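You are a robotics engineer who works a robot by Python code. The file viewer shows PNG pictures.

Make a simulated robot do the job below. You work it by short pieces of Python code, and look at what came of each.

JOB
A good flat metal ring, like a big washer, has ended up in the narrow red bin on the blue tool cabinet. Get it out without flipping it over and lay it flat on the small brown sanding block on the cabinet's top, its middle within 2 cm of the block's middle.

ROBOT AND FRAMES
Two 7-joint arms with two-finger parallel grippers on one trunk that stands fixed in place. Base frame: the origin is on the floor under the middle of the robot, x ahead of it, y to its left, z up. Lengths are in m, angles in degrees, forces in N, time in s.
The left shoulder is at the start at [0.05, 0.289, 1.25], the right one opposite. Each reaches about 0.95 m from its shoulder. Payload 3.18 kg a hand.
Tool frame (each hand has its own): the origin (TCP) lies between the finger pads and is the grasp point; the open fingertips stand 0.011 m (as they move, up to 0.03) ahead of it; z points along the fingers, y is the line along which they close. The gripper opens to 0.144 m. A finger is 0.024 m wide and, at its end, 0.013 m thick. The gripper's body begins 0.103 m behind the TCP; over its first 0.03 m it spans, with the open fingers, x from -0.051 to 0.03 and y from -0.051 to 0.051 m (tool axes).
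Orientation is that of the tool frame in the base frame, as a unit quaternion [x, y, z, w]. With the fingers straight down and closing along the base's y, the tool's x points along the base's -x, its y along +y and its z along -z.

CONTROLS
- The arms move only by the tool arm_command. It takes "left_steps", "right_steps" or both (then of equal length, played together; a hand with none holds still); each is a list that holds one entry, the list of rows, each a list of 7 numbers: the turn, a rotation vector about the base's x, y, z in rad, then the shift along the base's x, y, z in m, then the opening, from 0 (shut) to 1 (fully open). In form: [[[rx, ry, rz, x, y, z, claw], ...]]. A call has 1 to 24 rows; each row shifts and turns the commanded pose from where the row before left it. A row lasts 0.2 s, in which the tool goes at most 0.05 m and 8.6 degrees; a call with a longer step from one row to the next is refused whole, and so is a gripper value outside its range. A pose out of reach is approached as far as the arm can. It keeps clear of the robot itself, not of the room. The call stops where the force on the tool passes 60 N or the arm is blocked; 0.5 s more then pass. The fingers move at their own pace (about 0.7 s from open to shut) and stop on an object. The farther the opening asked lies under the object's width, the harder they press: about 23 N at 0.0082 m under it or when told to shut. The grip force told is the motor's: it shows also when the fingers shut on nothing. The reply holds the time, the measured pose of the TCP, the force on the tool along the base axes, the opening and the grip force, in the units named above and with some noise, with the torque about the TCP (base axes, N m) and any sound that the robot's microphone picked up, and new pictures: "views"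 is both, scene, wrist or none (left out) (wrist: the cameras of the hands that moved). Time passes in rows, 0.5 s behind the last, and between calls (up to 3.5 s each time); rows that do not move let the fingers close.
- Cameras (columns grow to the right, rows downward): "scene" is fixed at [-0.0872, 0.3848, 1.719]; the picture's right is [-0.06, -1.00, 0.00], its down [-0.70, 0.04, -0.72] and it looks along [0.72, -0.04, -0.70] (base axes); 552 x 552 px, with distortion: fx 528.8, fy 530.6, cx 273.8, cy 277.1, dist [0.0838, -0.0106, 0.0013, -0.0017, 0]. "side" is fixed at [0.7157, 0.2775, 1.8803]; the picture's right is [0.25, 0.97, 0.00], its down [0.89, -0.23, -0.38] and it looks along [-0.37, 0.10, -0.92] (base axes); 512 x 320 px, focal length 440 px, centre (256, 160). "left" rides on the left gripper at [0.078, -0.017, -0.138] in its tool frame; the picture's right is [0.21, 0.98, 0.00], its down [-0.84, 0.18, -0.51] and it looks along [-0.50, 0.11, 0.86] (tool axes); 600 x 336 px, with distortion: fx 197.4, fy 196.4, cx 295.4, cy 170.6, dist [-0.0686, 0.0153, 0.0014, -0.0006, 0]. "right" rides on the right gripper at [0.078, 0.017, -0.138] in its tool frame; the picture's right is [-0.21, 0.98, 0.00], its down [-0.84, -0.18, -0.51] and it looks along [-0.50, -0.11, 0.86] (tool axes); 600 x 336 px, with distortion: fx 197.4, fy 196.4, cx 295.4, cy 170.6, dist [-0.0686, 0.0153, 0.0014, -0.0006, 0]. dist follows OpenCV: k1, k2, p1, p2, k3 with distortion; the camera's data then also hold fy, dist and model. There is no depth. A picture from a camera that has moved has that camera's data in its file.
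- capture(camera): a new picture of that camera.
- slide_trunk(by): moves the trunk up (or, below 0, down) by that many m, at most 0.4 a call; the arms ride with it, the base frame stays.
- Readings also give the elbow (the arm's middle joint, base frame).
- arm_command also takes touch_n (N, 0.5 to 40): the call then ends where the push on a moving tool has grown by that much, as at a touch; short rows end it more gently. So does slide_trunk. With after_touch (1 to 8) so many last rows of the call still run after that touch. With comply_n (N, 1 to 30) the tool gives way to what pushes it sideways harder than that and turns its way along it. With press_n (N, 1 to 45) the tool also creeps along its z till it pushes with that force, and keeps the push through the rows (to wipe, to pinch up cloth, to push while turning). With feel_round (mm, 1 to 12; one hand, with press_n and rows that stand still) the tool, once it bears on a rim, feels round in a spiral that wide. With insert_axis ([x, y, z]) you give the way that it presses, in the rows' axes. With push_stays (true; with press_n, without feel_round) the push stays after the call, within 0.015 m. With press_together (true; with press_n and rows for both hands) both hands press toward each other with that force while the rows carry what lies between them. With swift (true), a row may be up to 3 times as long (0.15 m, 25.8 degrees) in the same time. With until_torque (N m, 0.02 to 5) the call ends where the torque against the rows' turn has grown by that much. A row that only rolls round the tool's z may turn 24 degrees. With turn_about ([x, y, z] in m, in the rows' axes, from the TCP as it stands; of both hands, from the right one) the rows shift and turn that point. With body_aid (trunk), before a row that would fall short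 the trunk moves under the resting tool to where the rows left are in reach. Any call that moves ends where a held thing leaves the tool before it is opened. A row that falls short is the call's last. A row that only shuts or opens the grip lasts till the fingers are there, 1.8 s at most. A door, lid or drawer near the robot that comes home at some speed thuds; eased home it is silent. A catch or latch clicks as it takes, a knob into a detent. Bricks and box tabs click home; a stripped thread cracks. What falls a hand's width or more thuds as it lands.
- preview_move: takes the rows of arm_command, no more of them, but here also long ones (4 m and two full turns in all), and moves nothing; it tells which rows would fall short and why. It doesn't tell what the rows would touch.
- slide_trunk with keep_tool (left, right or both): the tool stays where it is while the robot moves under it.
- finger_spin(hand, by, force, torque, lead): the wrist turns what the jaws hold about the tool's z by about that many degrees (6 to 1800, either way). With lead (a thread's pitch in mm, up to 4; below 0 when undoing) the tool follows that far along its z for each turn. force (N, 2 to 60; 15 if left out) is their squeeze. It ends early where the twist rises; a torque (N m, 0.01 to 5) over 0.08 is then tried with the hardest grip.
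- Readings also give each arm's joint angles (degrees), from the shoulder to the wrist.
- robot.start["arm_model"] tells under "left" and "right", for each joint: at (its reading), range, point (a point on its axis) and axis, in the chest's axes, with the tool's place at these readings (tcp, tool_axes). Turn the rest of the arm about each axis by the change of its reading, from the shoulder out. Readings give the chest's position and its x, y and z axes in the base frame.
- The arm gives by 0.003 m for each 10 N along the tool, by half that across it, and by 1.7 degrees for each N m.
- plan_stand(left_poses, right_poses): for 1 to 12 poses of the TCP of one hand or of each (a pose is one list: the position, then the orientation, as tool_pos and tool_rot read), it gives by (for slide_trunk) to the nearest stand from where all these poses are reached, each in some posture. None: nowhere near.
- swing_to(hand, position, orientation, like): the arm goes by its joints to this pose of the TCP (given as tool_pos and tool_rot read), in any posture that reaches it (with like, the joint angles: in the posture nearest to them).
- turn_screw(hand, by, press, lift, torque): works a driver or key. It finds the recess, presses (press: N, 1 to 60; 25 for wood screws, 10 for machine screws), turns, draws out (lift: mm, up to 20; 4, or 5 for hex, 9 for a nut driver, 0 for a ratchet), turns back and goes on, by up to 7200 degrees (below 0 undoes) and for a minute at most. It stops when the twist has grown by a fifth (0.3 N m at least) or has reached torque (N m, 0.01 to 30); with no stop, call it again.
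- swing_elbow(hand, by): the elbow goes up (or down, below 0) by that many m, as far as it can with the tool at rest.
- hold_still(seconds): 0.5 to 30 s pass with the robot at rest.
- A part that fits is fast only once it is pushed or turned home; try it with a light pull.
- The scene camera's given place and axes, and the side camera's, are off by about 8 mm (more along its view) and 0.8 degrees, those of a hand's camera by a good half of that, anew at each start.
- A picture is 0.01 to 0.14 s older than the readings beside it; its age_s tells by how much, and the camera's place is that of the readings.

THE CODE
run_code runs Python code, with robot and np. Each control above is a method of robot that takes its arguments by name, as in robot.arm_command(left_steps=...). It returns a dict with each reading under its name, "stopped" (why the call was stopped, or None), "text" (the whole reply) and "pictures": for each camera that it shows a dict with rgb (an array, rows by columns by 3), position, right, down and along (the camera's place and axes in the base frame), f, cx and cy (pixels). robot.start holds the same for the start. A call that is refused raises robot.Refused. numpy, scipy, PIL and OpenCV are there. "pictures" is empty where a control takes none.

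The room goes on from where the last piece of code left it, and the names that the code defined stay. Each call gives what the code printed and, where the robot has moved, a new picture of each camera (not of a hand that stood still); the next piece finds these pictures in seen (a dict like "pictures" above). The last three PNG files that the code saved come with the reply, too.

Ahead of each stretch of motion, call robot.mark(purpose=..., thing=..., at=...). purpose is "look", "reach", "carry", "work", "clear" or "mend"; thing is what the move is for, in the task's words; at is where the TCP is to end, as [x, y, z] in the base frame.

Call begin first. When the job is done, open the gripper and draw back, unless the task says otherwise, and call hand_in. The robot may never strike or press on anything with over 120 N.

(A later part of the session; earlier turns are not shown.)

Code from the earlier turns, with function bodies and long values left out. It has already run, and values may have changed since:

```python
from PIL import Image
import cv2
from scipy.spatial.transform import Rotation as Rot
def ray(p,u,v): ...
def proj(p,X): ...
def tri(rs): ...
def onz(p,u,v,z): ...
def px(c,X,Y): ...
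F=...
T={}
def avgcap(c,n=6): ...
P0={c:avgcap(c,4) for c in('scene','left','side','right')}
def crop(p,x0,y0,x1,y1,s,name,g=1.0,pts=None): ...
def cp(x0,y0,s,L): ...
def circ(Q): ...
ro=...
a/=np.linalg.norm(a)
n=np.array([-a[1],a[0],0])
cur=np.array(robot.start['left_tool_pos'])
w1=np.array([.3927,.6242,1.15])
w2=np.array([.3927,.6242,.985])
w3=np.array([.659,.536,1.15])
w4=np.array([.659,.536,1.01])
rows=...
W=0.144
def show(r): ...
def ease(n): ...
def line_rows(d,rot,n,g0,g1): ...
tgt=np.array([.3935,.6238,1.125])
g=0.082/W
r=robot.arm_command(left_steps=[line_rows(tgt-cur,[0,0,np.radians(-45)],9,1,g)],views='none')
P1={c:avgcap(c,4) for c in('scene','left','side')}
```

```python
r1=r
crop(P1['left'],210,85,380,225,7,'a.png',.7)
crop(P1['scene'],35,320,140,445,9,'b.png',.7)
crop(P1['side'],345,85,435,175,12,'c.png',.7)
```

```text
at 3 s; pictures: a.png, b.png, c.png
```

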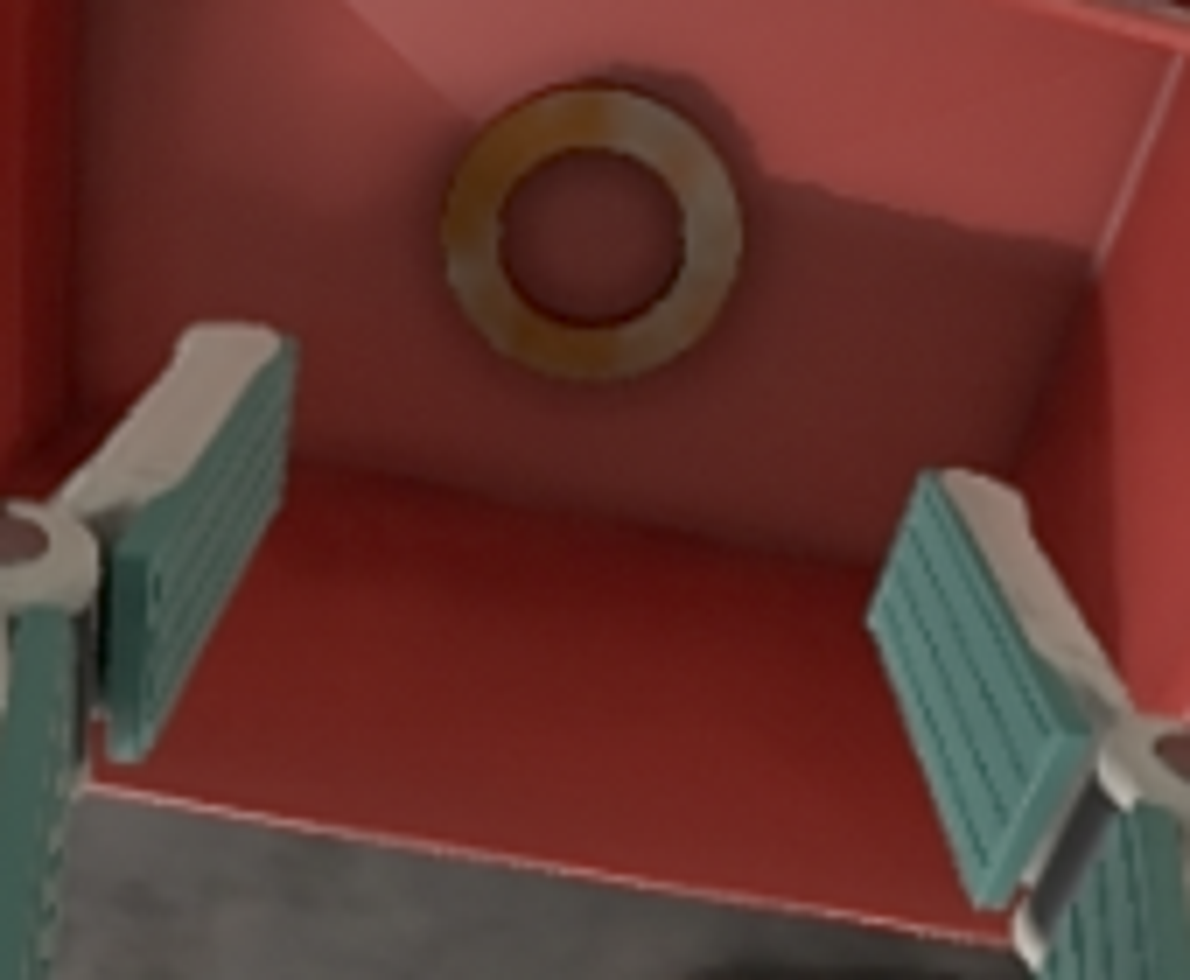

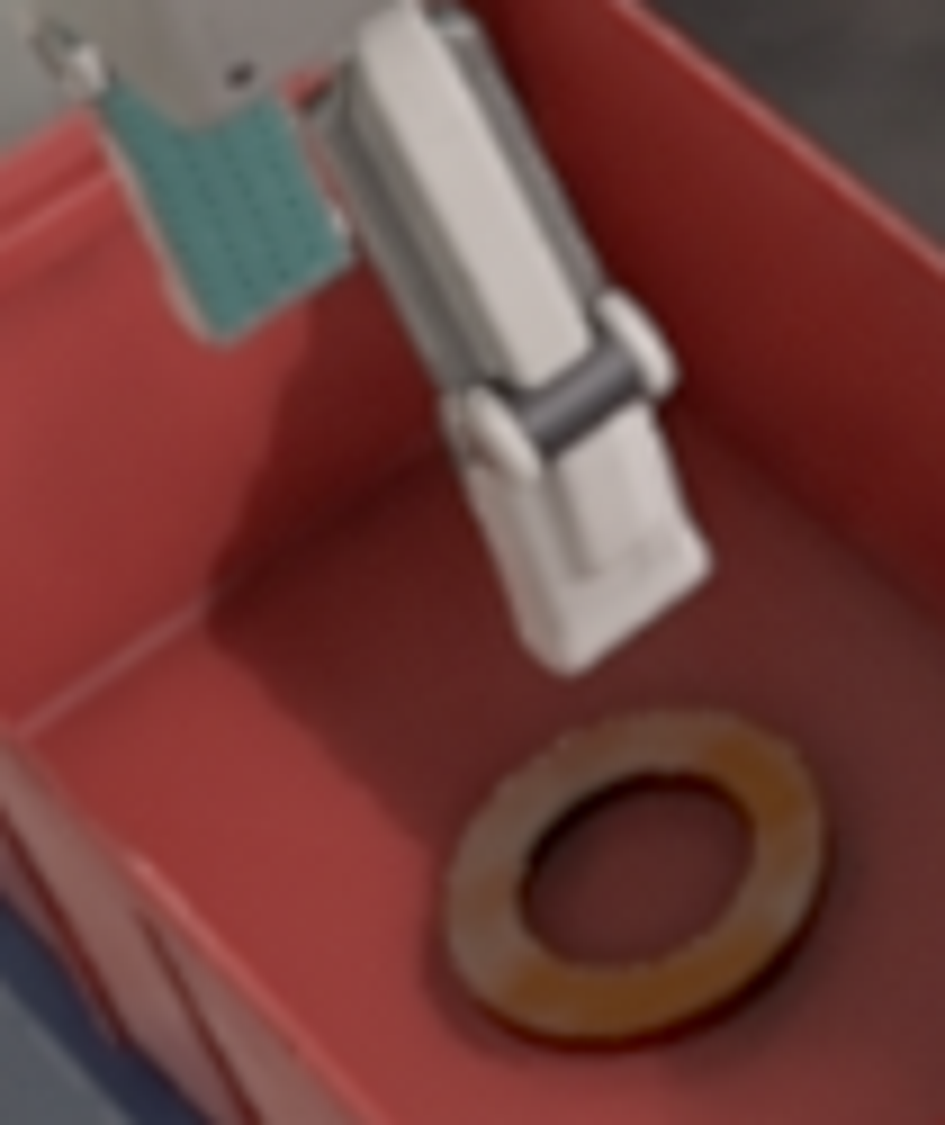

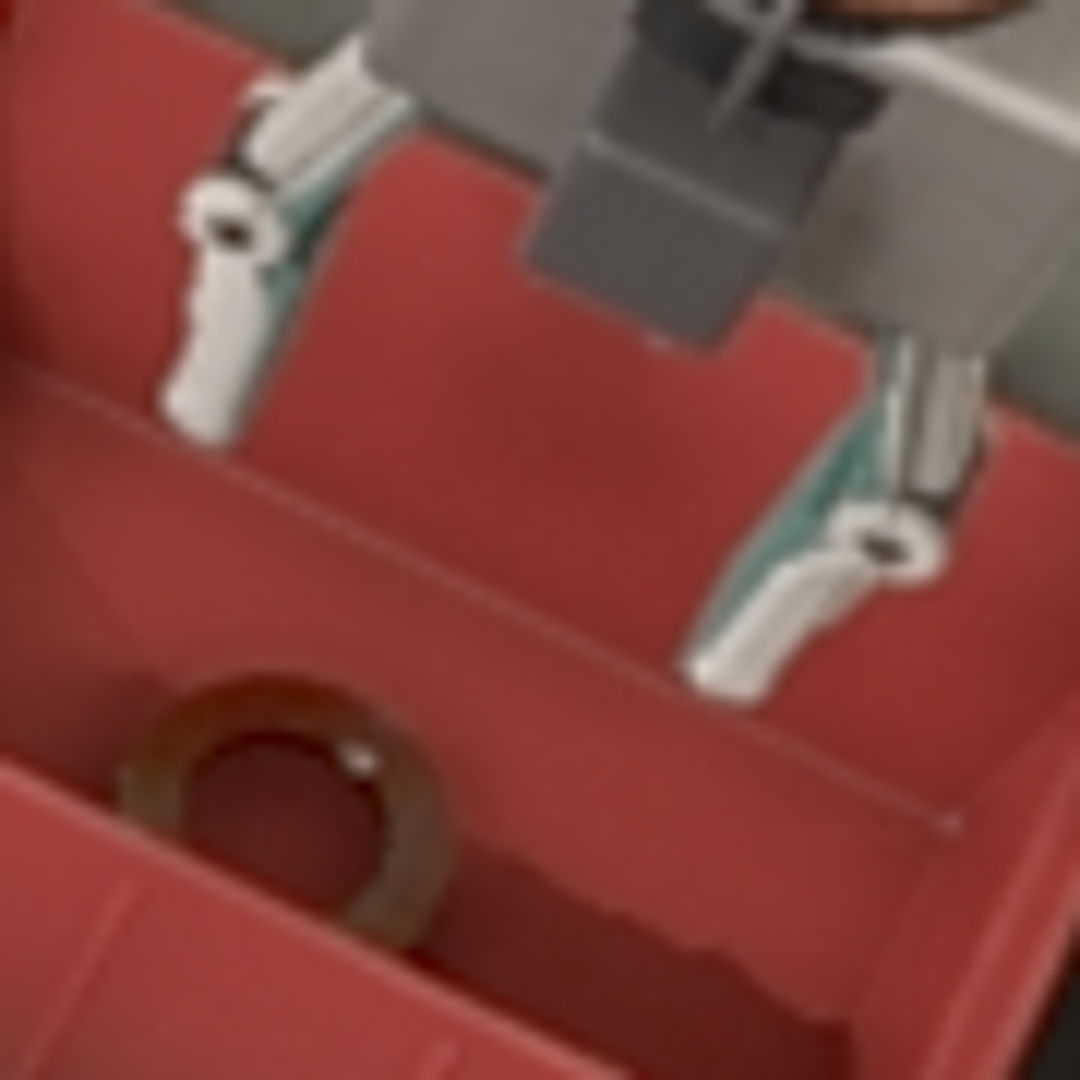

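```python
crop(P0['left'],110,115,470,300,4,'a.png',.7)
crop(P0['scene'],25,225,215,325,7,'b.png',.7)
crop(P0['side'],305,70,445,140,9,'c.png',.7)
```

```text
at 3 s; pictures: a.png, b.png, c.png
```

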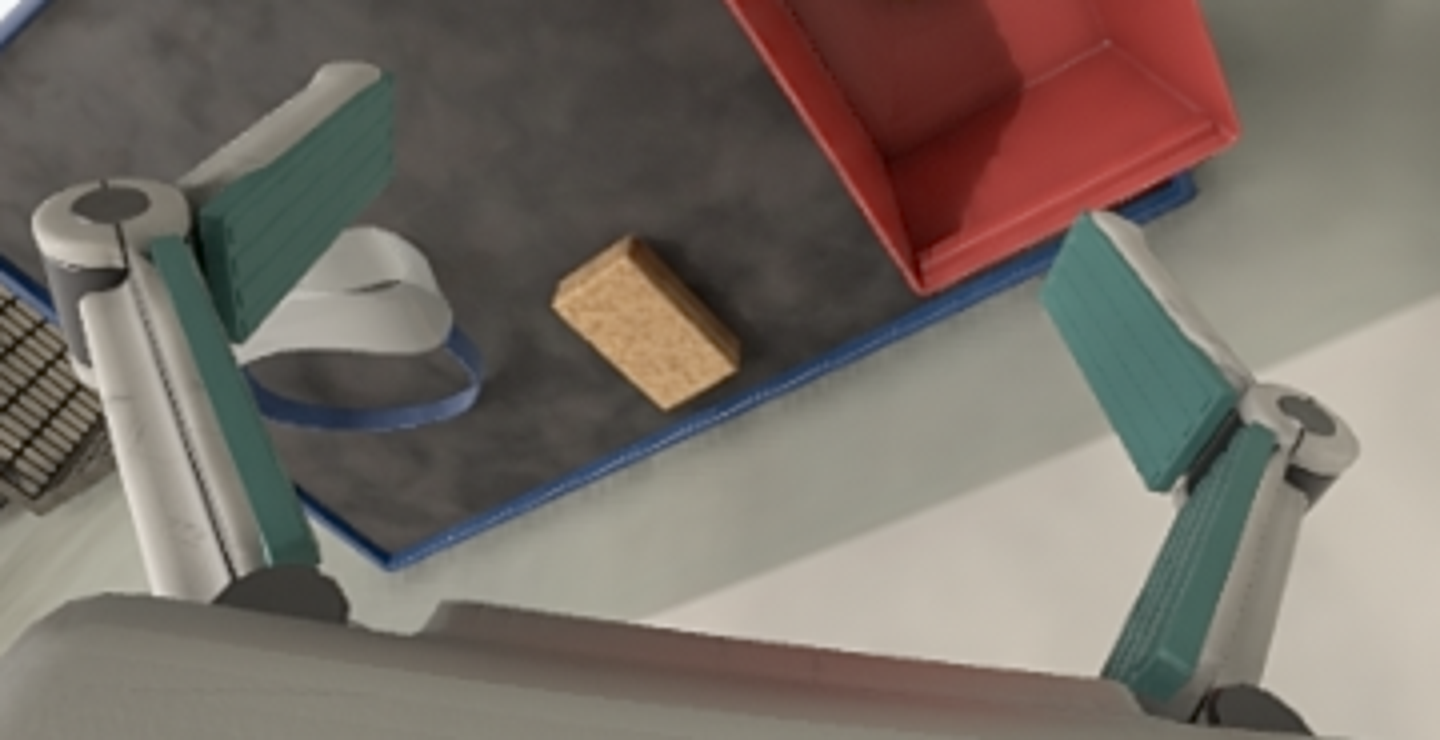

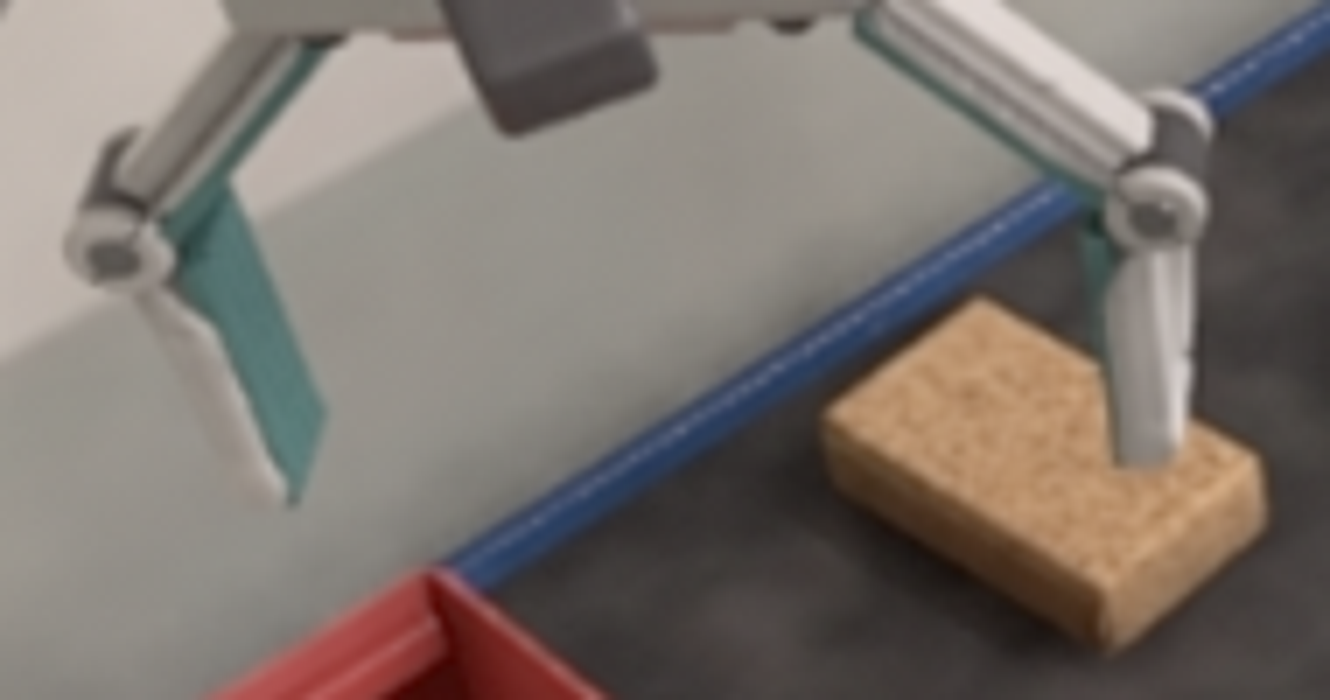

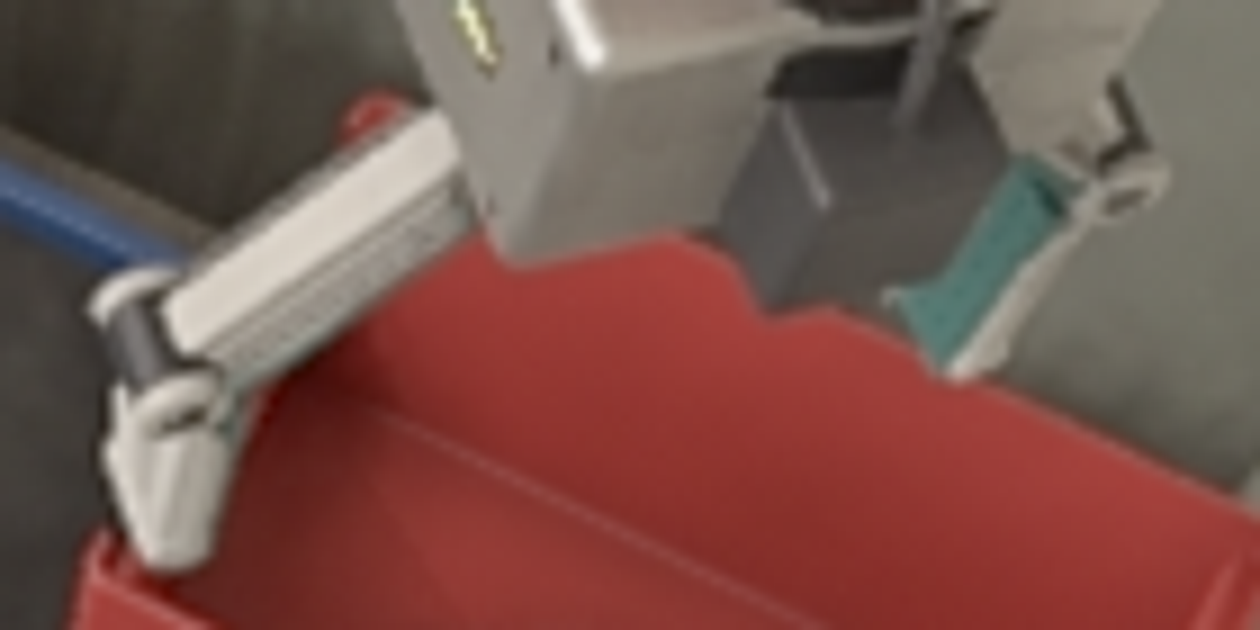

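```python
from scipy.optimize import least_squares
poses={0:(np.array(robot.start['left_tool_pos']),Rot.from_quat(robot.start['left_tool_rot']),.1438),1:(np.array(r1['left_tool_pos']),Rot.from_quat(r1['left_tool_rot']),.0811)}
PP={0:P0,1:P1}
G=[] # cam,pose,kind,sx,sy,uv
def addG(c,i,o,L):
    for kind,sx,sy,X,Y in L: G.append((c,i,kind,sx,sy,np.array(cp(*o,[(X,Y)])[0])))
addG('left',0,(110,115,4),[('t',1,-1,394,76),('t',-1,-1,392,172),('t',1,1,1083,211),('t',-1,1,1040,297),('k',1,-1,112,204),('k',1,1,1307,414)])
addG('left',1,(210,85,7),[('t',1,-1,297,342),('t',-1,-1,282,502),('t',1,1,922,472),('t',-1,1,867,622)])
addG('left',1,(0,0,2),[('k',1,-1,419,323),('k',1,1,762,387)])
addG('scene',0,(25,225,7),[('t',1,1,295,505),('t',-1,1,328,412),('k',1,1,115,257),('k',1,-1,1151,215)])
addG('scene',1,(35,320,9),[('t',1,1,220,347),('t',-1,1,355,258)])
addG('side',0,(305,70,9),[('k',-1,-1,183,417),('k',-1,1,1127,198),('t',-1,1,945,373),('t',1,1,893,297)])
addG('side',1,(345,85,12),[('k',-1,-1,232,231),('k',-1,1,884,548)])
O=[]
for k,v in F.items():
    if k in('ring','floorA'): continue
    for c,q in v.items(): O.append((k,c,0,np.array(px(c,*q))))
def addO(c,i,o,D):
    for k,q in D.items(): O.append((k,c,i,np.array(cp(*o,[q])[0])))
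addO('left',1,(0,0,2),dict(B=(872,210),C=(360,375),D=(338,83),cabB=(911,200),b1=(697,515),b4=(603,507),b3=(610,470),floorA=(732,247),cabD=(260,43)))
addO('side',1,(280,0,4),dict(D=(262,324),cabD=(68,341)))
addO('scene',1,(0,150,4),dict(floorB=(152,1003)))
O=[o for o in O if o[0]!='floorA']
T['D']=T['C']+T['B']-T['A'];T['cabD']=np.array([.2,.53,.96])
RE=[('scene',0,ro['scene']),('left',0,ro['left']),('side',0,ro['side']),
('left',1,cp(210,85,7,[(590,86),(697,129),(742,232),(700,337),(592,382),(487,338),(444,234),(485,130)]))]
def solve(verbose=True):
    names=sorted({o[0] for o in O});NP=len(poses)
    def cam(x,c,i):
        j=['scene','side','left'].index(c);d=x[6*j:6*j+6];p=dict(PP[i][c])
        Rm=np.array([p['right'],p['down'],p['along']]).T
        p['position']=p['position']+Rm@d[:3];R2=Rm@Rot.from_rotvec(d[3:]).as_matrix()
        p['right'],p['down'],p['along']=R2.T;return p
    def res(x):
        C={(c,i):cam(x,c,i) for c in('scene','side','left') for i in poses}
        e=[]
        for j,(sp,sr) in enumerate([(.006,.01),(.006,.01),(.003,.006)]):
            e+=list(x[6*j:6*j+3]/sp)+list(x[6*j+3:6*j+6]/sr)
        kx,ky,kz,hx,dy=x[18:23];ring=x[23:27];zt=x[27:27+NP];pts=x[27+NP:].reshape(-1,3)
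        e+=[(zt[0]-.011)/.0007,(hx-.012)/.001,dy/.001]
        for c,i,kind,sx,sy,uv in G:
            t,R_,w=poses[i]
            L=[sx*hx,sy*(w/2+dy),zt[i]] if kind=='t' else [sx*kx,sy*(w/2+ky),zt[i]-kz]
            e+=list((proj(C[c,i],t+R_.apply(L))[0]-uv)/.5)
        for k,c,i,uv in O: e+=list((proj(C[c,i],pts[names.index(k)])[0]-uv)/.8)
        for c,i,L in RE:
            for q in L:
                X=onz(C[c,i],*q,ring[2]);e.append((np.linalg.norm(X[:2]-ring[:2])-ring[3])/.0008)
        return np.array(e)
    x0=np.r_[np.zeros(18),.014,.015,.05,.012,0,T['ring'],.0325,[.011]+[.025]*(NP-1),np.concatenate([T[k] for k in names])]
    s=least_squares(res,x0,loss='soft_l1',x_scale=.01)
    sd=np.sqrt(np.diag(np.linalg.pinv(s.jac.T@s.jac)));x=s.x
    print('rms',np.sqrt(np.mean(s.fun**2)),abs(s.fun).max());print(x[:18].reshape(3,6).round(4));print('finger',x[18:23].round(4),'zt',x[27:27+NP].round(4),sd[27:27+NP].round(4))
    print('ring',x[23:27].round(4),sd[23:27].round(4))
    pts=dict(zip(names,x[27+NP:].reshape(-1,3)))
    for k in pts: print(k,pts[k].round(4),round((pts[k]-x[23:26])@a,4),round((pts[k]-x[23:26])@n,4))
    return x,pts,cam
x,pts,camf=solve()
```

```text
rms 0.9170926282845149 5.166534017158
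[[ 0.     -0.0012  0.0146  0.0065  0.0002  0.0002]
 [-0.0022  0.0031  0.0047  0.0059  0.0019  0.004 ]
 [ 0.0013 -0.002   0.0034 -0.0036 -0.0002 -0.0046]]
finger [0.0135 0.0134 0.0608 0.0114 0.0002] zt [0.0107 0.0265] [0.0008 0.0009]
ring [0.3955 0.6195 0.9726 0.0315] [0.0005 0.0004 0.0015 0.0002]
A [0.5266 0.648  1.0837] 0.1133 -0.072
B [0.4252 0.7521 1.0828] 0.1144 0.0733
C [0.365  0.4885 1.0848] -0.1139 -0.0716
D [0.2631 0.5892 1.0808] -0.1154 0.0716
b1 [0.7133 0.5559 0.9908] 0.181 -0.2688
b2 [0.6709 0.5939 0.9889] 0.1777 -0.212
b3 [0.5998 0.5133 0.989 ] 0.0705 -0.2193
b4 [0.6439 0.4743 0.9902] 0.0743 -0.278
cabB [0.4979 0.8358 0.9669] 0.225 0.0817
cabD [0.18   0.5163 0.9687] -0.2258 0.0783
floorB [0.4272 0.7337 0.979 ] 0.1029 0.0588
at 3 s; pictures: none, as the robot has not moved
```

```python
for k,c,i,uv in O:
    e=proj(camf(x,c,i),pts[k])[0]-uv
    if np.linalg.norm(e)>.8: print(k,c,i,e.round(1))
kx,ky,kz,hx,dy=x[18:23];zt=x[27:29]
for c,i,kind,sx,sy,uv in G:
    t,R_,w=poses[i]
    L=[sx*hx,sy*(w/2+dy),zt[i]] if kind=='t' else [sx*kx,sy*(w/2+ky),zt[i]-kz]
    print(c,i,kind,sx,sy,(proj(camf(x,c,i),t+R_.apply(L))[0]-uv).round(1))
crop(P1['left'],285,210,375,270,12,'a.png',.8)
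crop(P1['scene'],135,260,215,325,14,'b.png',.8)
crop(P1['side'],335,245,415,315,14,'c.png',.8)
```

```text
A side 0 [-1.   0.4]
C side 0 [-1.1  0.4]
floorB left 0 [-2.   1.8]
floorB side 0 [-2.2 -0.3]
b3 left 0 [0.2 1.9]
b4 scene 0 [-0.3  0.8]
b4 side 0 [0.8 0.3]
C left 1 [0.1 1.1]
b4 left 1 [-1.2  0.1]
floorB scene 1 [-4.1  0.2]
left 0 t 1 -1 [-0.  -0.1]
left 0 t -1 -1 [0.6 1.1]
left 0 t 1 1 [-0.8  0.2]
left 0 t -1 1 [-0.5 -0.3]
left 0 k 1 -1 [0.1 0.5]
left 0 k 1 1 [-0.2  0.2]
left 1 t 1 -1 [-0.3 -0.4]
left 1 t -1 -1 [-0.8 -0.1]
left 1 t 1 1 [ 0.8 -0.5]
left 1 t -1 1 [ 0.8 -0.9]
left 1 k 1 -1 [-0.2 -0.2]
left 1 k 1 1 [ 0.4 -0.1]
scene 0 t 1 1 [ 0.6 -0.7]
scene 0 t -1 1 [-0.1 -0.2]
scene 0 k 1 1 [-0.2  0.2]
scene 0 k 1 -1 [-0.1  0.6]
scene 1 t 1 1 [ 0.1 -0.3]
scene 1 t -1 1 [-0.6 -0.1]
side 0 k -1 -1 [0.3 0.1]
side 0 k -1 1 [ 0.1 -0. ]
side 0 t -1 1 [-0.8  0.5]
side 0 t 1 1 [-0.1 -2.5]
side 1 k -1 -1 [0.4 0.1]
side 1 k -1 1 [ 0.1 -0.2]
at 3 s; pictures: a.png, b.png, c.png
```

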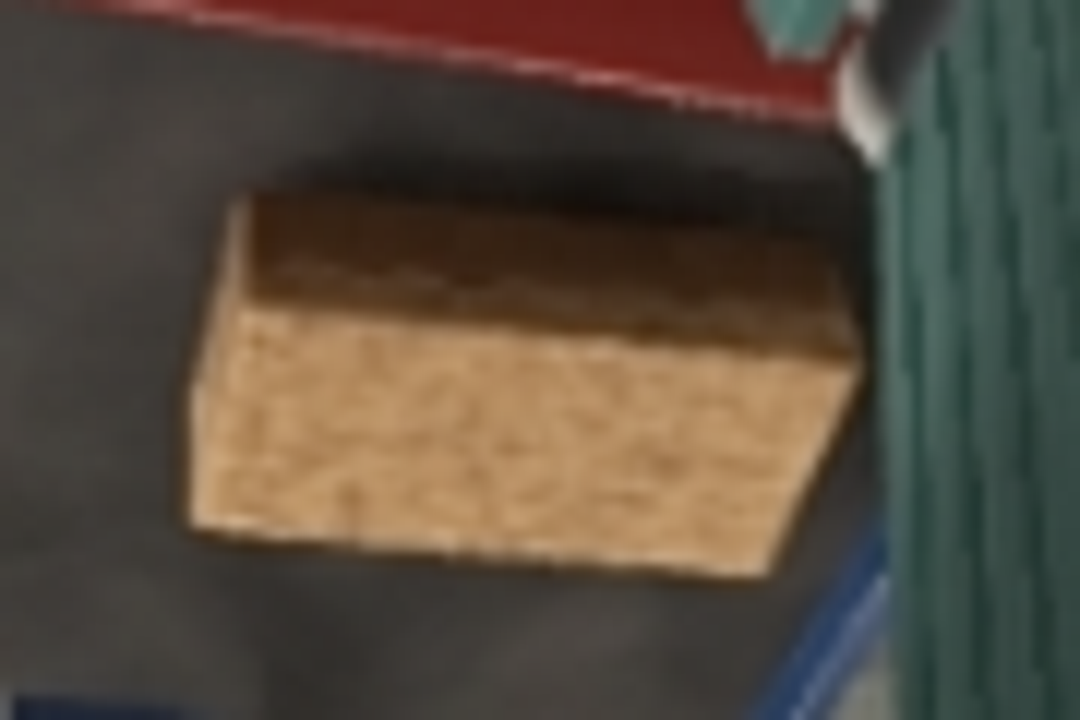

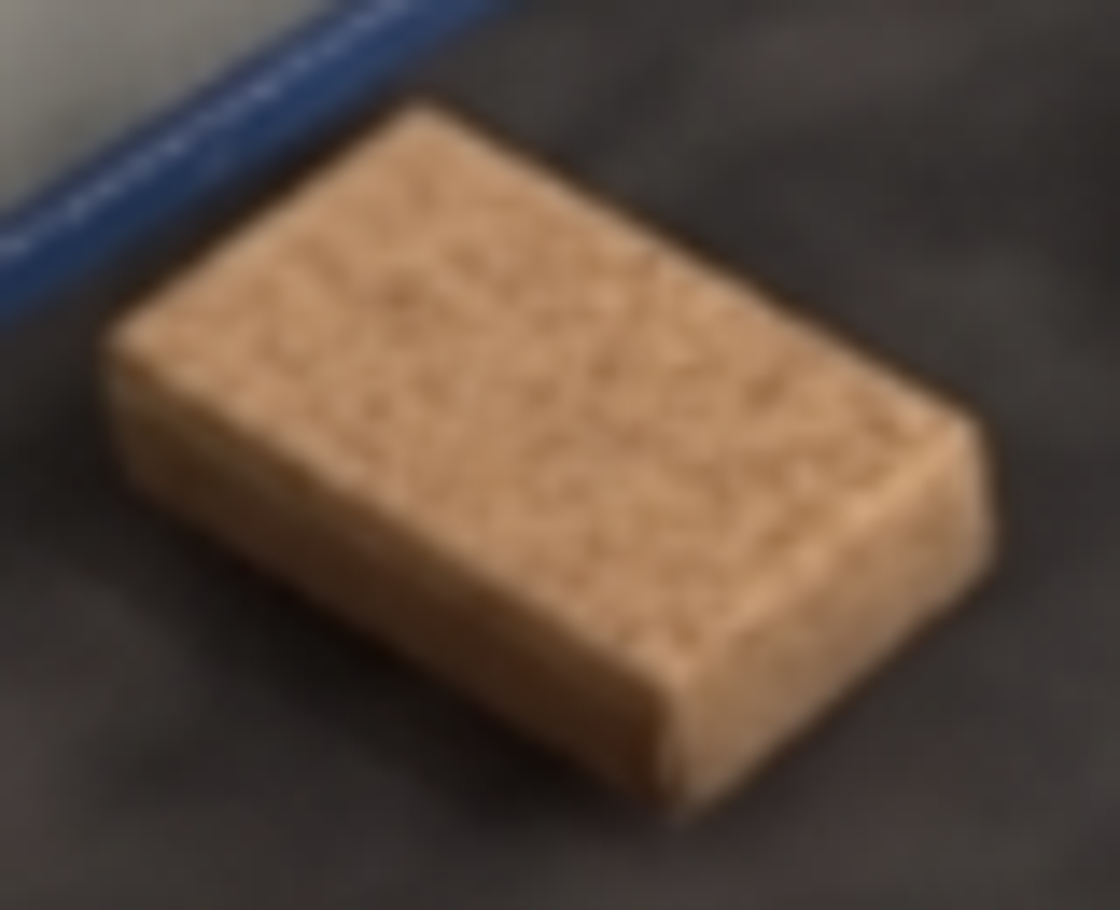

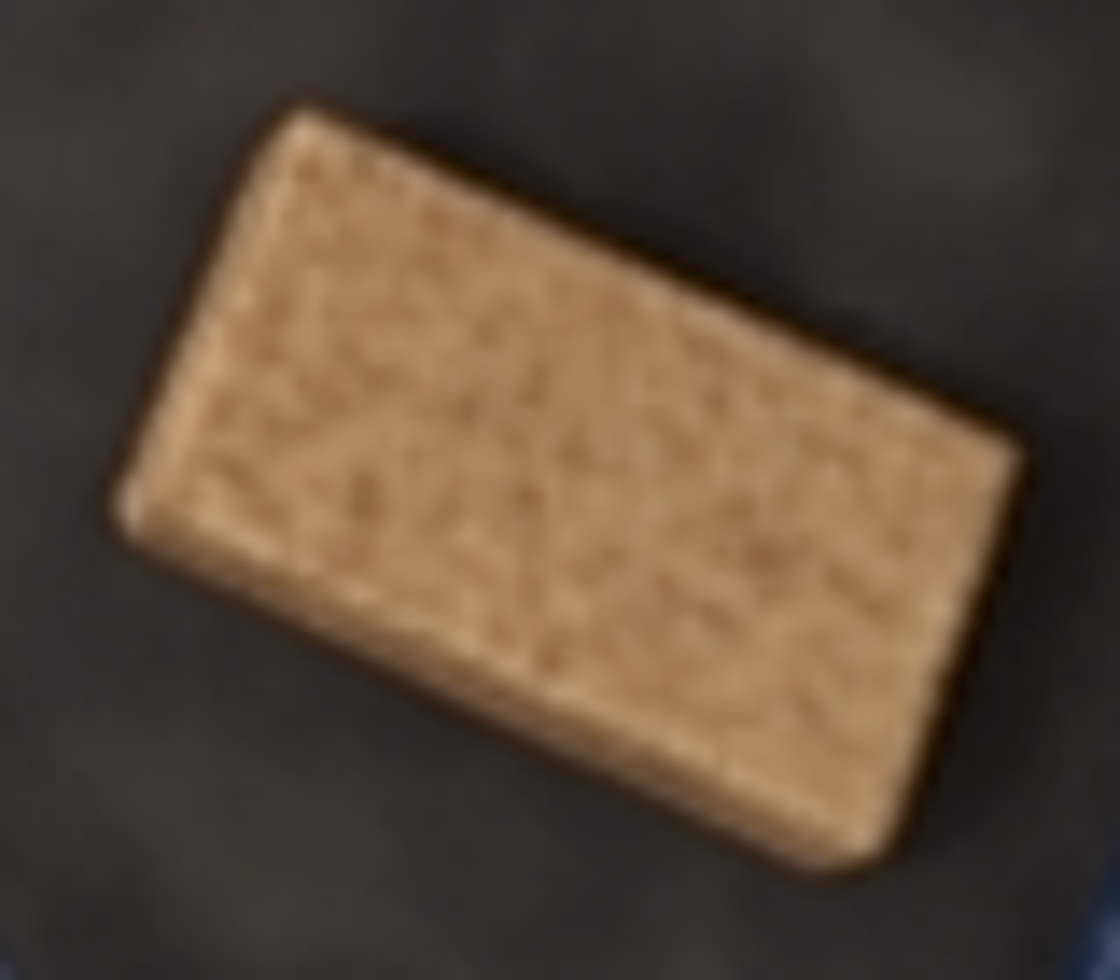

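```python
O=[o for o in O if o[0] not in('floorB','b1','b2','b3','b4')]
G=[q for q in G if not(q[0]=='side' and q[2]=='t')]
addO('left',1,(285,210,12),dict(b1=(768,578),b2=(862,360),b3=(243,305),b4=(190,525)))
addO('scene',1,(135,260,14),dict(b1=(420,100),b2=(104,340),b3=(677,690),b4=(975,420)))
addO('side',1,(335,245,14),dict(b1=(873,850),b2=(1026,450),b3=(302,106),b4=(140,492)))
addO('left',0,(110,115,4),dict(b1=(667,410),b2=(738,370),b3=(625,255),b4=(553,305)))
x,pts,camf=solve()
print(np.mean([pts[k] for k in('b1','b2','b3','b4')],0))
```

```text
rms 0.6145788988229395 2.452033839466594
[[-0.0008 -0.0009  0.0141  0.0068  0.0015  0.0008]
 [-0.0021  0.0035  0.0034  0.0062  0.0016  0.004 ]
 [ 0.0012 -0.002   0.0033 -0.0034  0.0003 -0.0046]]
finger [0.0136 0.0134 0.0609 0.0115 0.0001] zt [0.0107 0.0265] [0.0008 0.0009]
ring [0.3955 0.6196 0.9725 0.0315] [0.0005 0.0004 0.0015 0.0002]
A [0.5268 0.6481 1.0835] 0.1134 -0.0722
B [0.4252 0.7524 1.0827] 0.1146 0.0734
C [0.3649 0.4885 1.0847] -0.114 -0.0717
D [0.2631 0.5892 1.0809] -0.1154 0.0716
b1 [0.7159 0.5554 0.9896] 0.1824 -0.2711
b2 [0.6709 0.5947 0.9889] 0.1781 -0.2115
b3 [0.5998 0.5125 0.9892] 0.0698 -0.2199
b4 [0.6453 0.474  0.9896] 0.075 -0.2793
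cabB [0.498  0.8363 0.9666] 0.2253 0.0818
cabD [0.1799 0.5163 0.9686] -0.2259 0.0783
[0.6579527  0.5341257  0.98930339]
at 3 s; pictures: none, as the robot has not moved
```

```python
cmd=tgt.copy()
tgt=np.array([.3955,.6198,1.012])
robot.mark(purpose='reach',thing='flat metal ring',at=[.3955,.6198,.995])
g2=0.077/W
r=robot.arm_command(left_steps=[line_rows(tgt-cmd,[0,0,0],7,g2,g2)],views='none');cmd=tgt.copy()
show(r);r2=r
P2={c:avgcap(c,4) for c in('scene','left','side')}
crop(P2['scene'],0,300,200,500,5,'a.png',.7)
crop(P2['left'],210,85,380,225,7,'b.png',.7)
crop(P2['side'],300,50,460,210,6,'c.png',.7)
```

```text
{'stopped': None, 't': 4.7, 'left_tool_pos': [0.3964, 0.6198, 1.0119], 'left_tool_rot': [0.382, 0.924, -0.001, 0.001], 'left_wrist_force': [0.6, 0.3, -0.5], 'left_moment': [-0.01, 0.04, 0.02], 'left_grip_width': 0.0774, 'left_grip_force': 0.0, 'left_joint angles': [20.6, 99.1, -26.0, 104.6, -113.4, 99.5, 115.0], 'left_elbow': [0.0617, 0.6489, 1.3019], "left joints allow a turn about the tool's z of": [290.0, -60.0]}
left joints allow a turn about the tool's z of: [290.0, -60.0]
trunk travel left (down, up): [-0.329, 0.041]
chest position: [0.0302, 0.0001, 1.2504]
at 5 s; pictures: scene, left, side, a.png, b.png, c.png
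```

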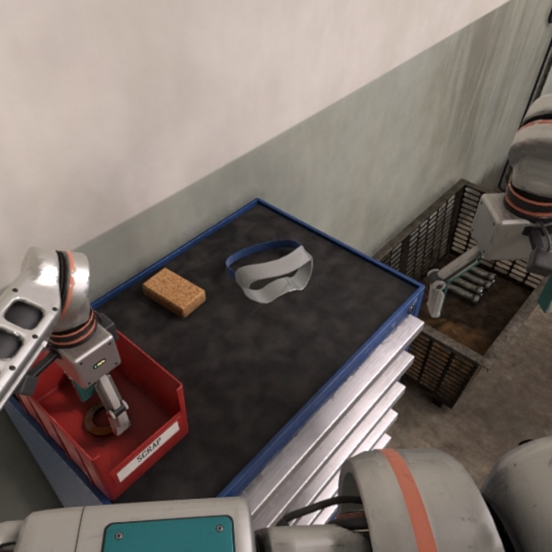

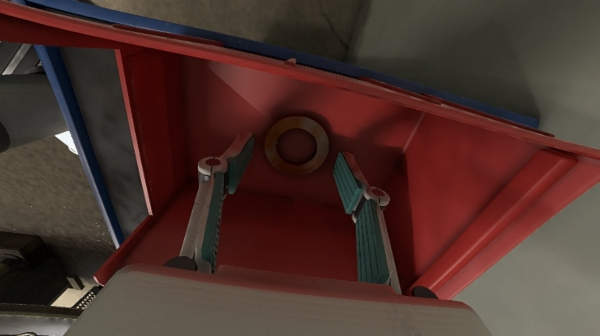

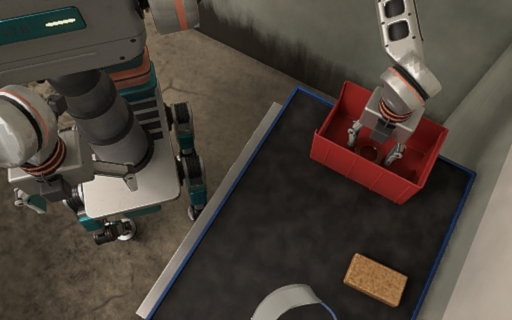

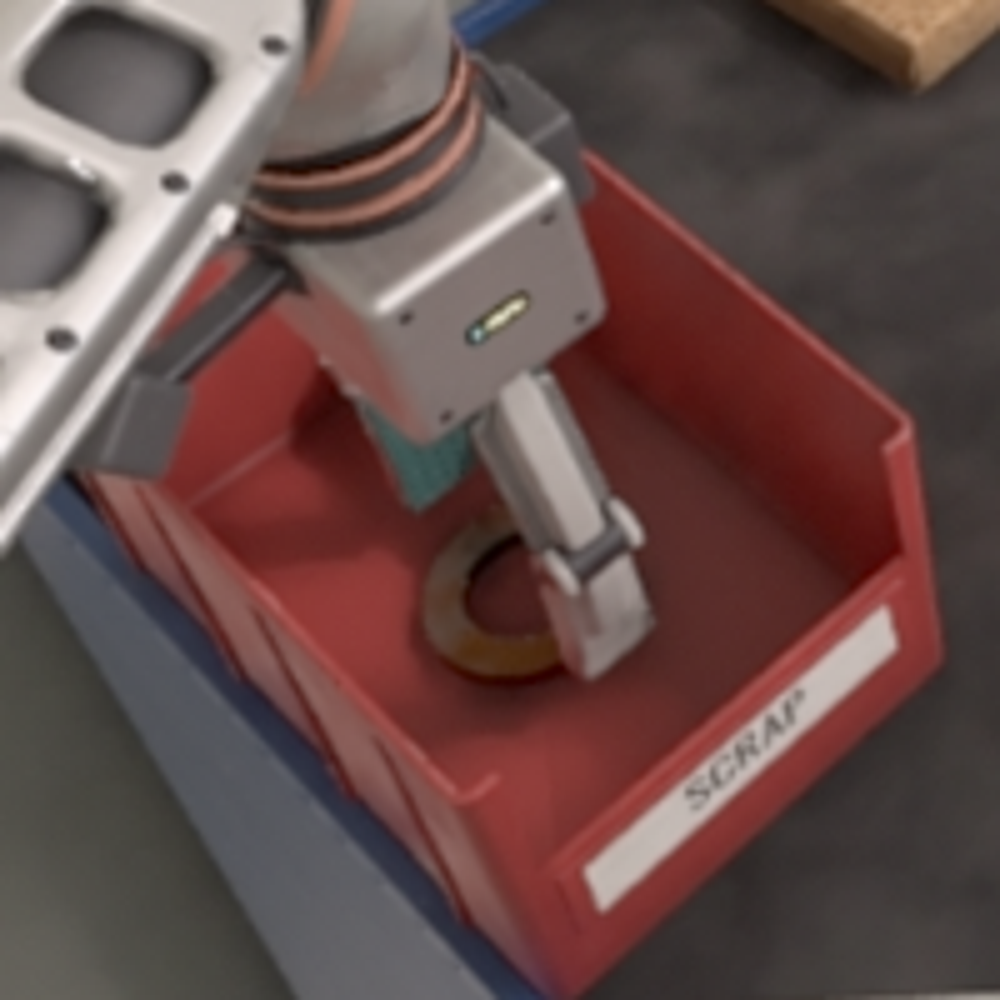

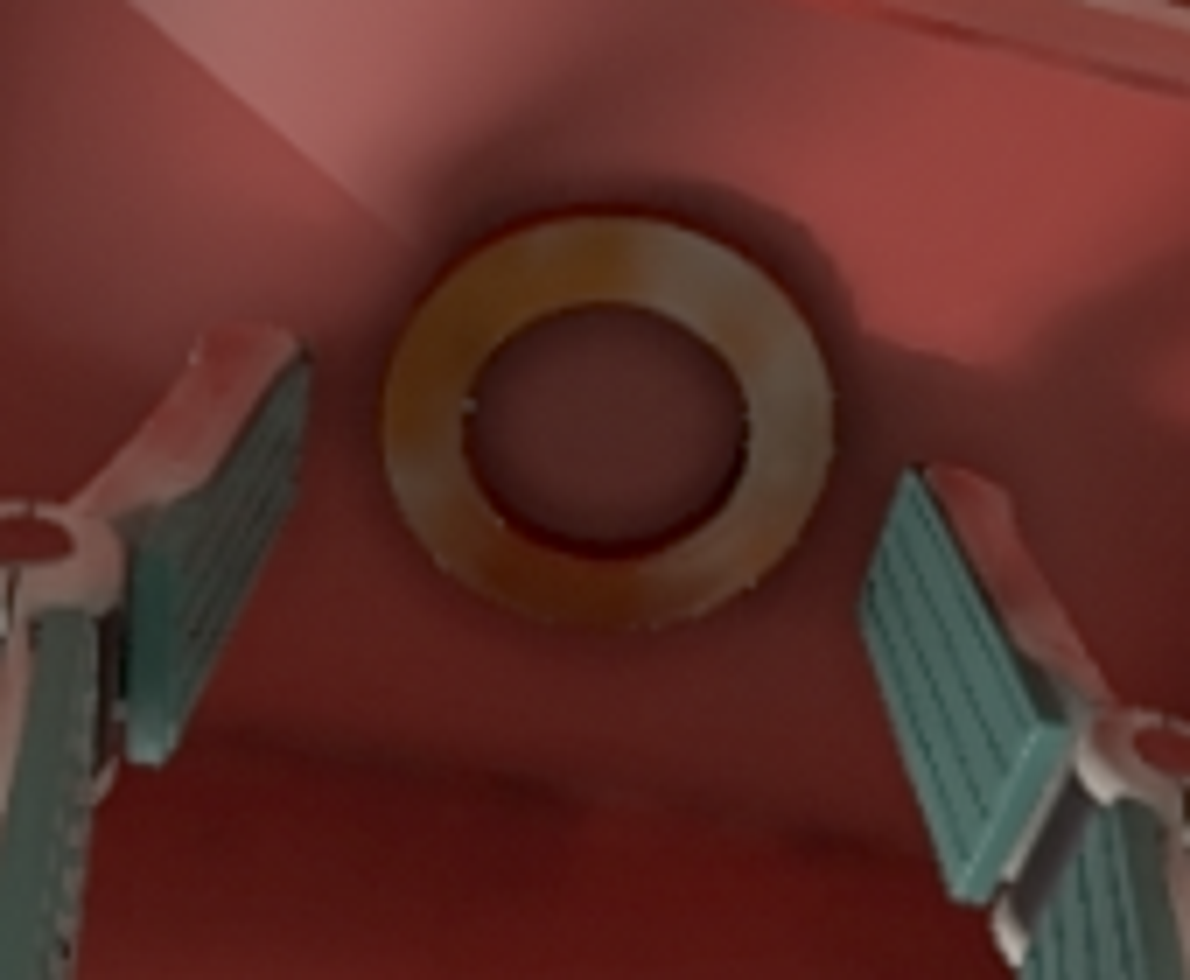

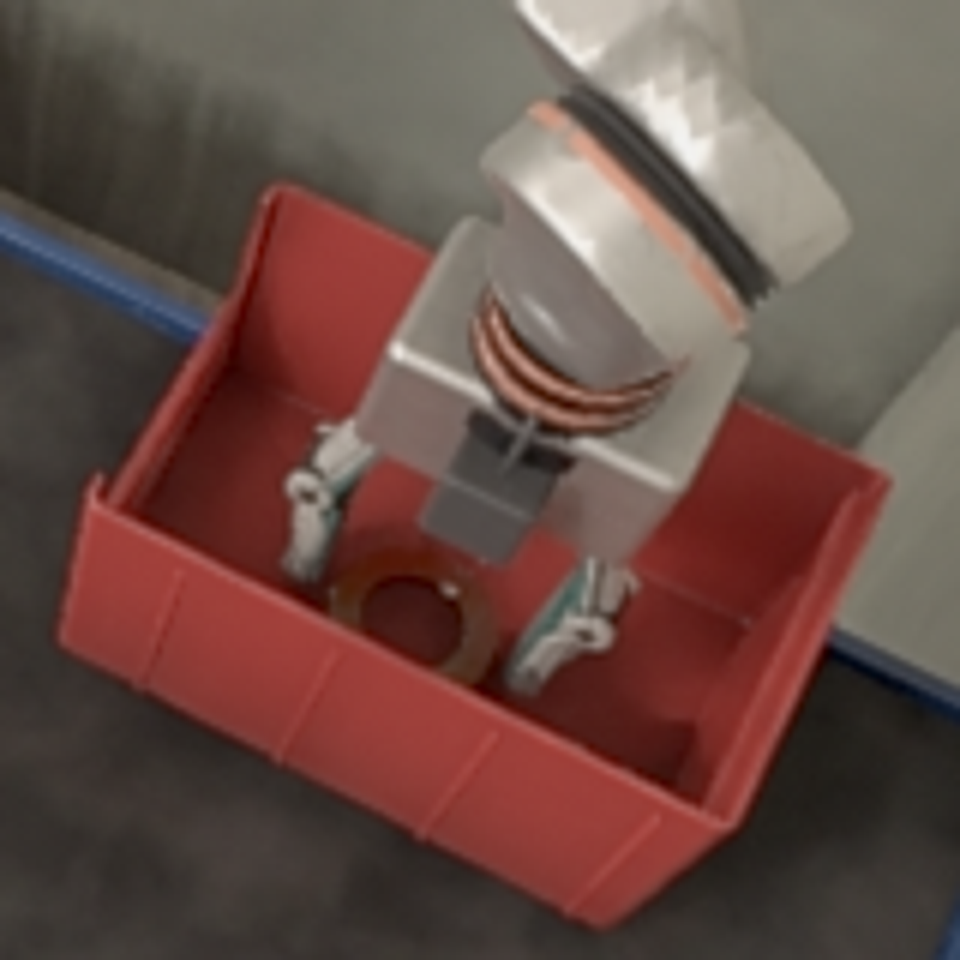

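```python
poses[2]=(np.array(r2['left_tool_pos']),Rot.from_quat(r2['left_tool_rot']),.0774);PP[2]=P2
addG('left',2,(210,85,7),[('t',1,-1,312,348),('t',-1,-1,296,500),('t',1,1,906,468),('t',-1,1,856,612)])
addG('side',2,(300,50,6),[('k',-1,-1,306,493),('k',-1,1,584,636)])
addG('scene',2,(0,300,5),[('t',1,1,414,511)])
RE.append(('left',2,cp(210,85,7,[(608,214),(720,243),(800,318),(834,420),(812,515),(750,588),(610,633),(500,607),(420,540),(385,430),(415,325),(500,243)])))
x,pts,camf=solve()
crop(P2['left'],255,105,340,185,12,'a.png',.5)
```

```text
rms 0.703907265535848 2.626255274597952
[[-0.0001  0.      0.014   0.008   0.0007  0.0012]
 [-0.0039  0.0013  0.0036  0.0029  0.0041  0.004 ]
 [ 0.0009 -0.0022  0.0035 -0.0051  0.0023 -0.0043]]
finger [0.0134 0.0135 0.0606 0.0114 0.0002] zt [0.0107 0.0265 0.0276] [0.0008 0.0009 0.001 ]
ring [0.3963 0.6204 0.9711 0.0317] [0.0004 0.0003 0.0013 0.0002]
A [0.5274 0.6486 1.0832] 0.113 -0.0722
B [0.4257 0.7526 1.0823] 0.1139 0.0733
C [0.3653 0.4885 1.0844] -0.1149 -0.0718
D [0.2636 0.5893 1.081 ] -0.1162 0.0713
b1 [0.7168 0.5557 0.9896] 0.1822 -0.2715
b2 [0.6718 0.595  0.9888] 0.1778 -0.2118
b3 [0.6005 0.5127 0.9891] 0.0693 -0.2202
b4 [0.6461 0.4742 0.9896] 0.0746 -0.2796
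cabB [0.499  0.8372 0.9659] 0.2255 0.0818
cabD [0.181  0.5166 0.9688] -0.2261 0.0778
at 5 s; pictures: a.png
```

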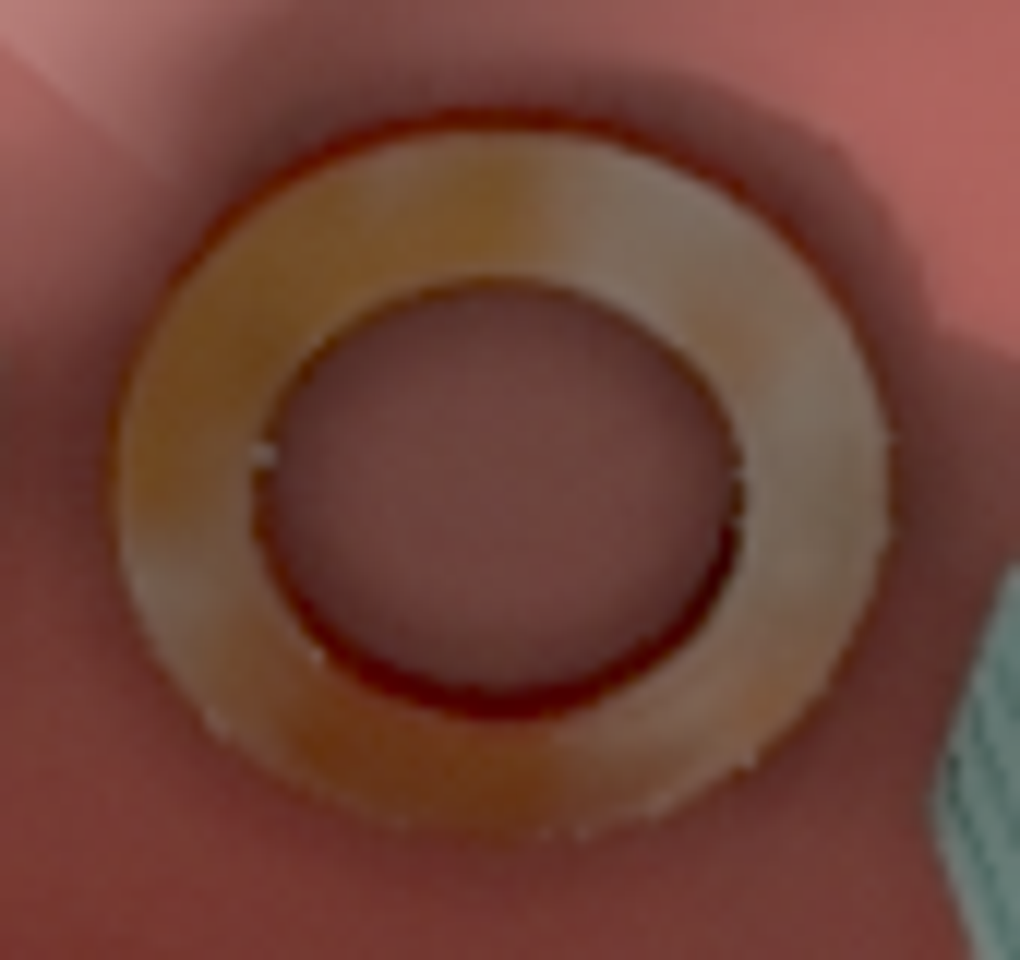

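```python
robot.mark(purpose='reach',thing='flat metal ring',at=[.396,.620,.994])
dz=[.004,.005,.003,.002]+[.0012]*12
r=robot.arm_command(left_steps=[[[0,0,0,0,0,-d,g2] for d in dz]],touch_n=3,views='none')
show(r);r3=r
```

```text
{'stopped': "stopped in row 12 (left hand): the force on the tool changed by as much as was asked; the commanded pose now lies on the row's line, as far along as the tool got", 't': 7.6, 'left_tool_pos': [0.3958, 0.6192, 0.9928], 'left_tool_rot': [0.382, 0.924, -0.001, 0.001], 'left_wrist_force': [-0.1, 0.6, 0.7], 'left_moment': [0.03, 0.01, -0.02], 'left_grip_width': 0.0774, 'left_grip_force': 0.3, 'left_joint angles': [20.2, 98.2, -28.1, 104.5, -113.6, 96.5, 116.5], 'left_elbow': [0.0668, 0.648, 1.2924], "left joints allow a turn about the tool's z of": [290.0, -50.0]}
left joints allow a turn about the tool's z of: [290.0, -50.0]
trunk travel left (down, up): [-0.329, 0.041]
chest position: [0.0301, -0.0001, 1.2504]
stopped in row 12 (left hand): the force on the tool changed by as much as was asked; the commanded pose now lies on the row's line, as far along as the tool got
at 8 s; pictures: scene, left, side
```

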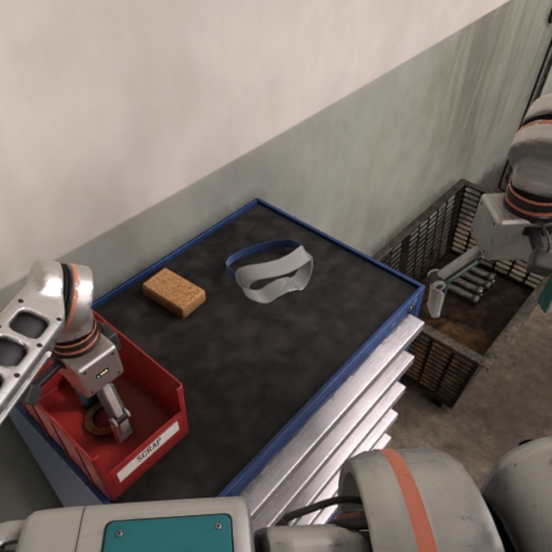

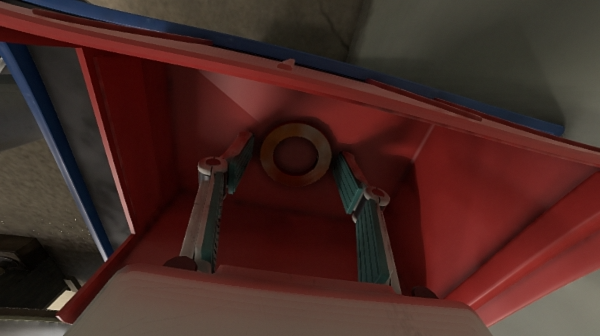

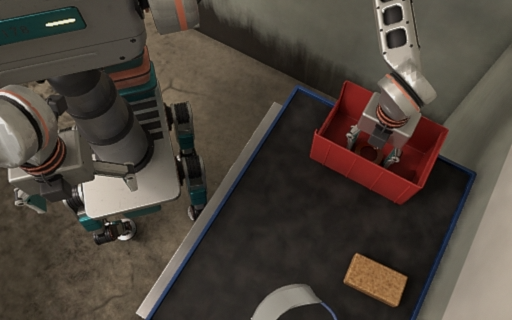

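```python
robot.mark(purpose='reach',thing='flat metal ring',at=[.396,.6195,.9946])
g3=0.053/W
r=robot.arm_command(left_steps=[[[0,0,0,0,0.0003,.0011,.069/W],[0,0,0,0,0.0002,.0007,.061/W],[0,0,0,0,0,0,g3],[0,0,0,0,0,0,g3],[0,0,0,0,0,0,g3]]],views='none')
show(r);r4=r
P4={c:avgcap(c,3) for c in('scene','left','side')}
crop(P4['left'],210,85,380,225,7,'b.png',.6)
crop(P4['scene'],50,360,170,470,8,'a.png',.6)
```

```text
{'stopped': None, 't': 8.9, 'left_tool_pos': [0.3972, 0.619, 0.9924], 'left_tool_rot': [0.382, 0.924, 0.0, 0.001], 'left_wrist_force': [-0.2, -0.2, 0.2], 'left_mean force': [-0.27, 0.37, -0.37], 'left_moment': [0.0, -0.01, -0.02], 'left_grip_width': 0.064, 'left_grip_force': 22.1, 'left_joint angles': [20.2, 98.1, -27.7, 104.4, -113.8, 96.8, 116.3], 'left_elbow': [0.0668, 0.648, 1.2924], "left joints allow a turn about the tool's z of": [290.0, -50.0]}
left joints allow a turn about the tool's z of: [290.0, -50.0]
trunk travel left (down, up): [-0.329, 0.041]
chest position: [0.0301, 0.0, 1.2504]
at 9 s; pictures: scene, left, side, b.png, a.png
```

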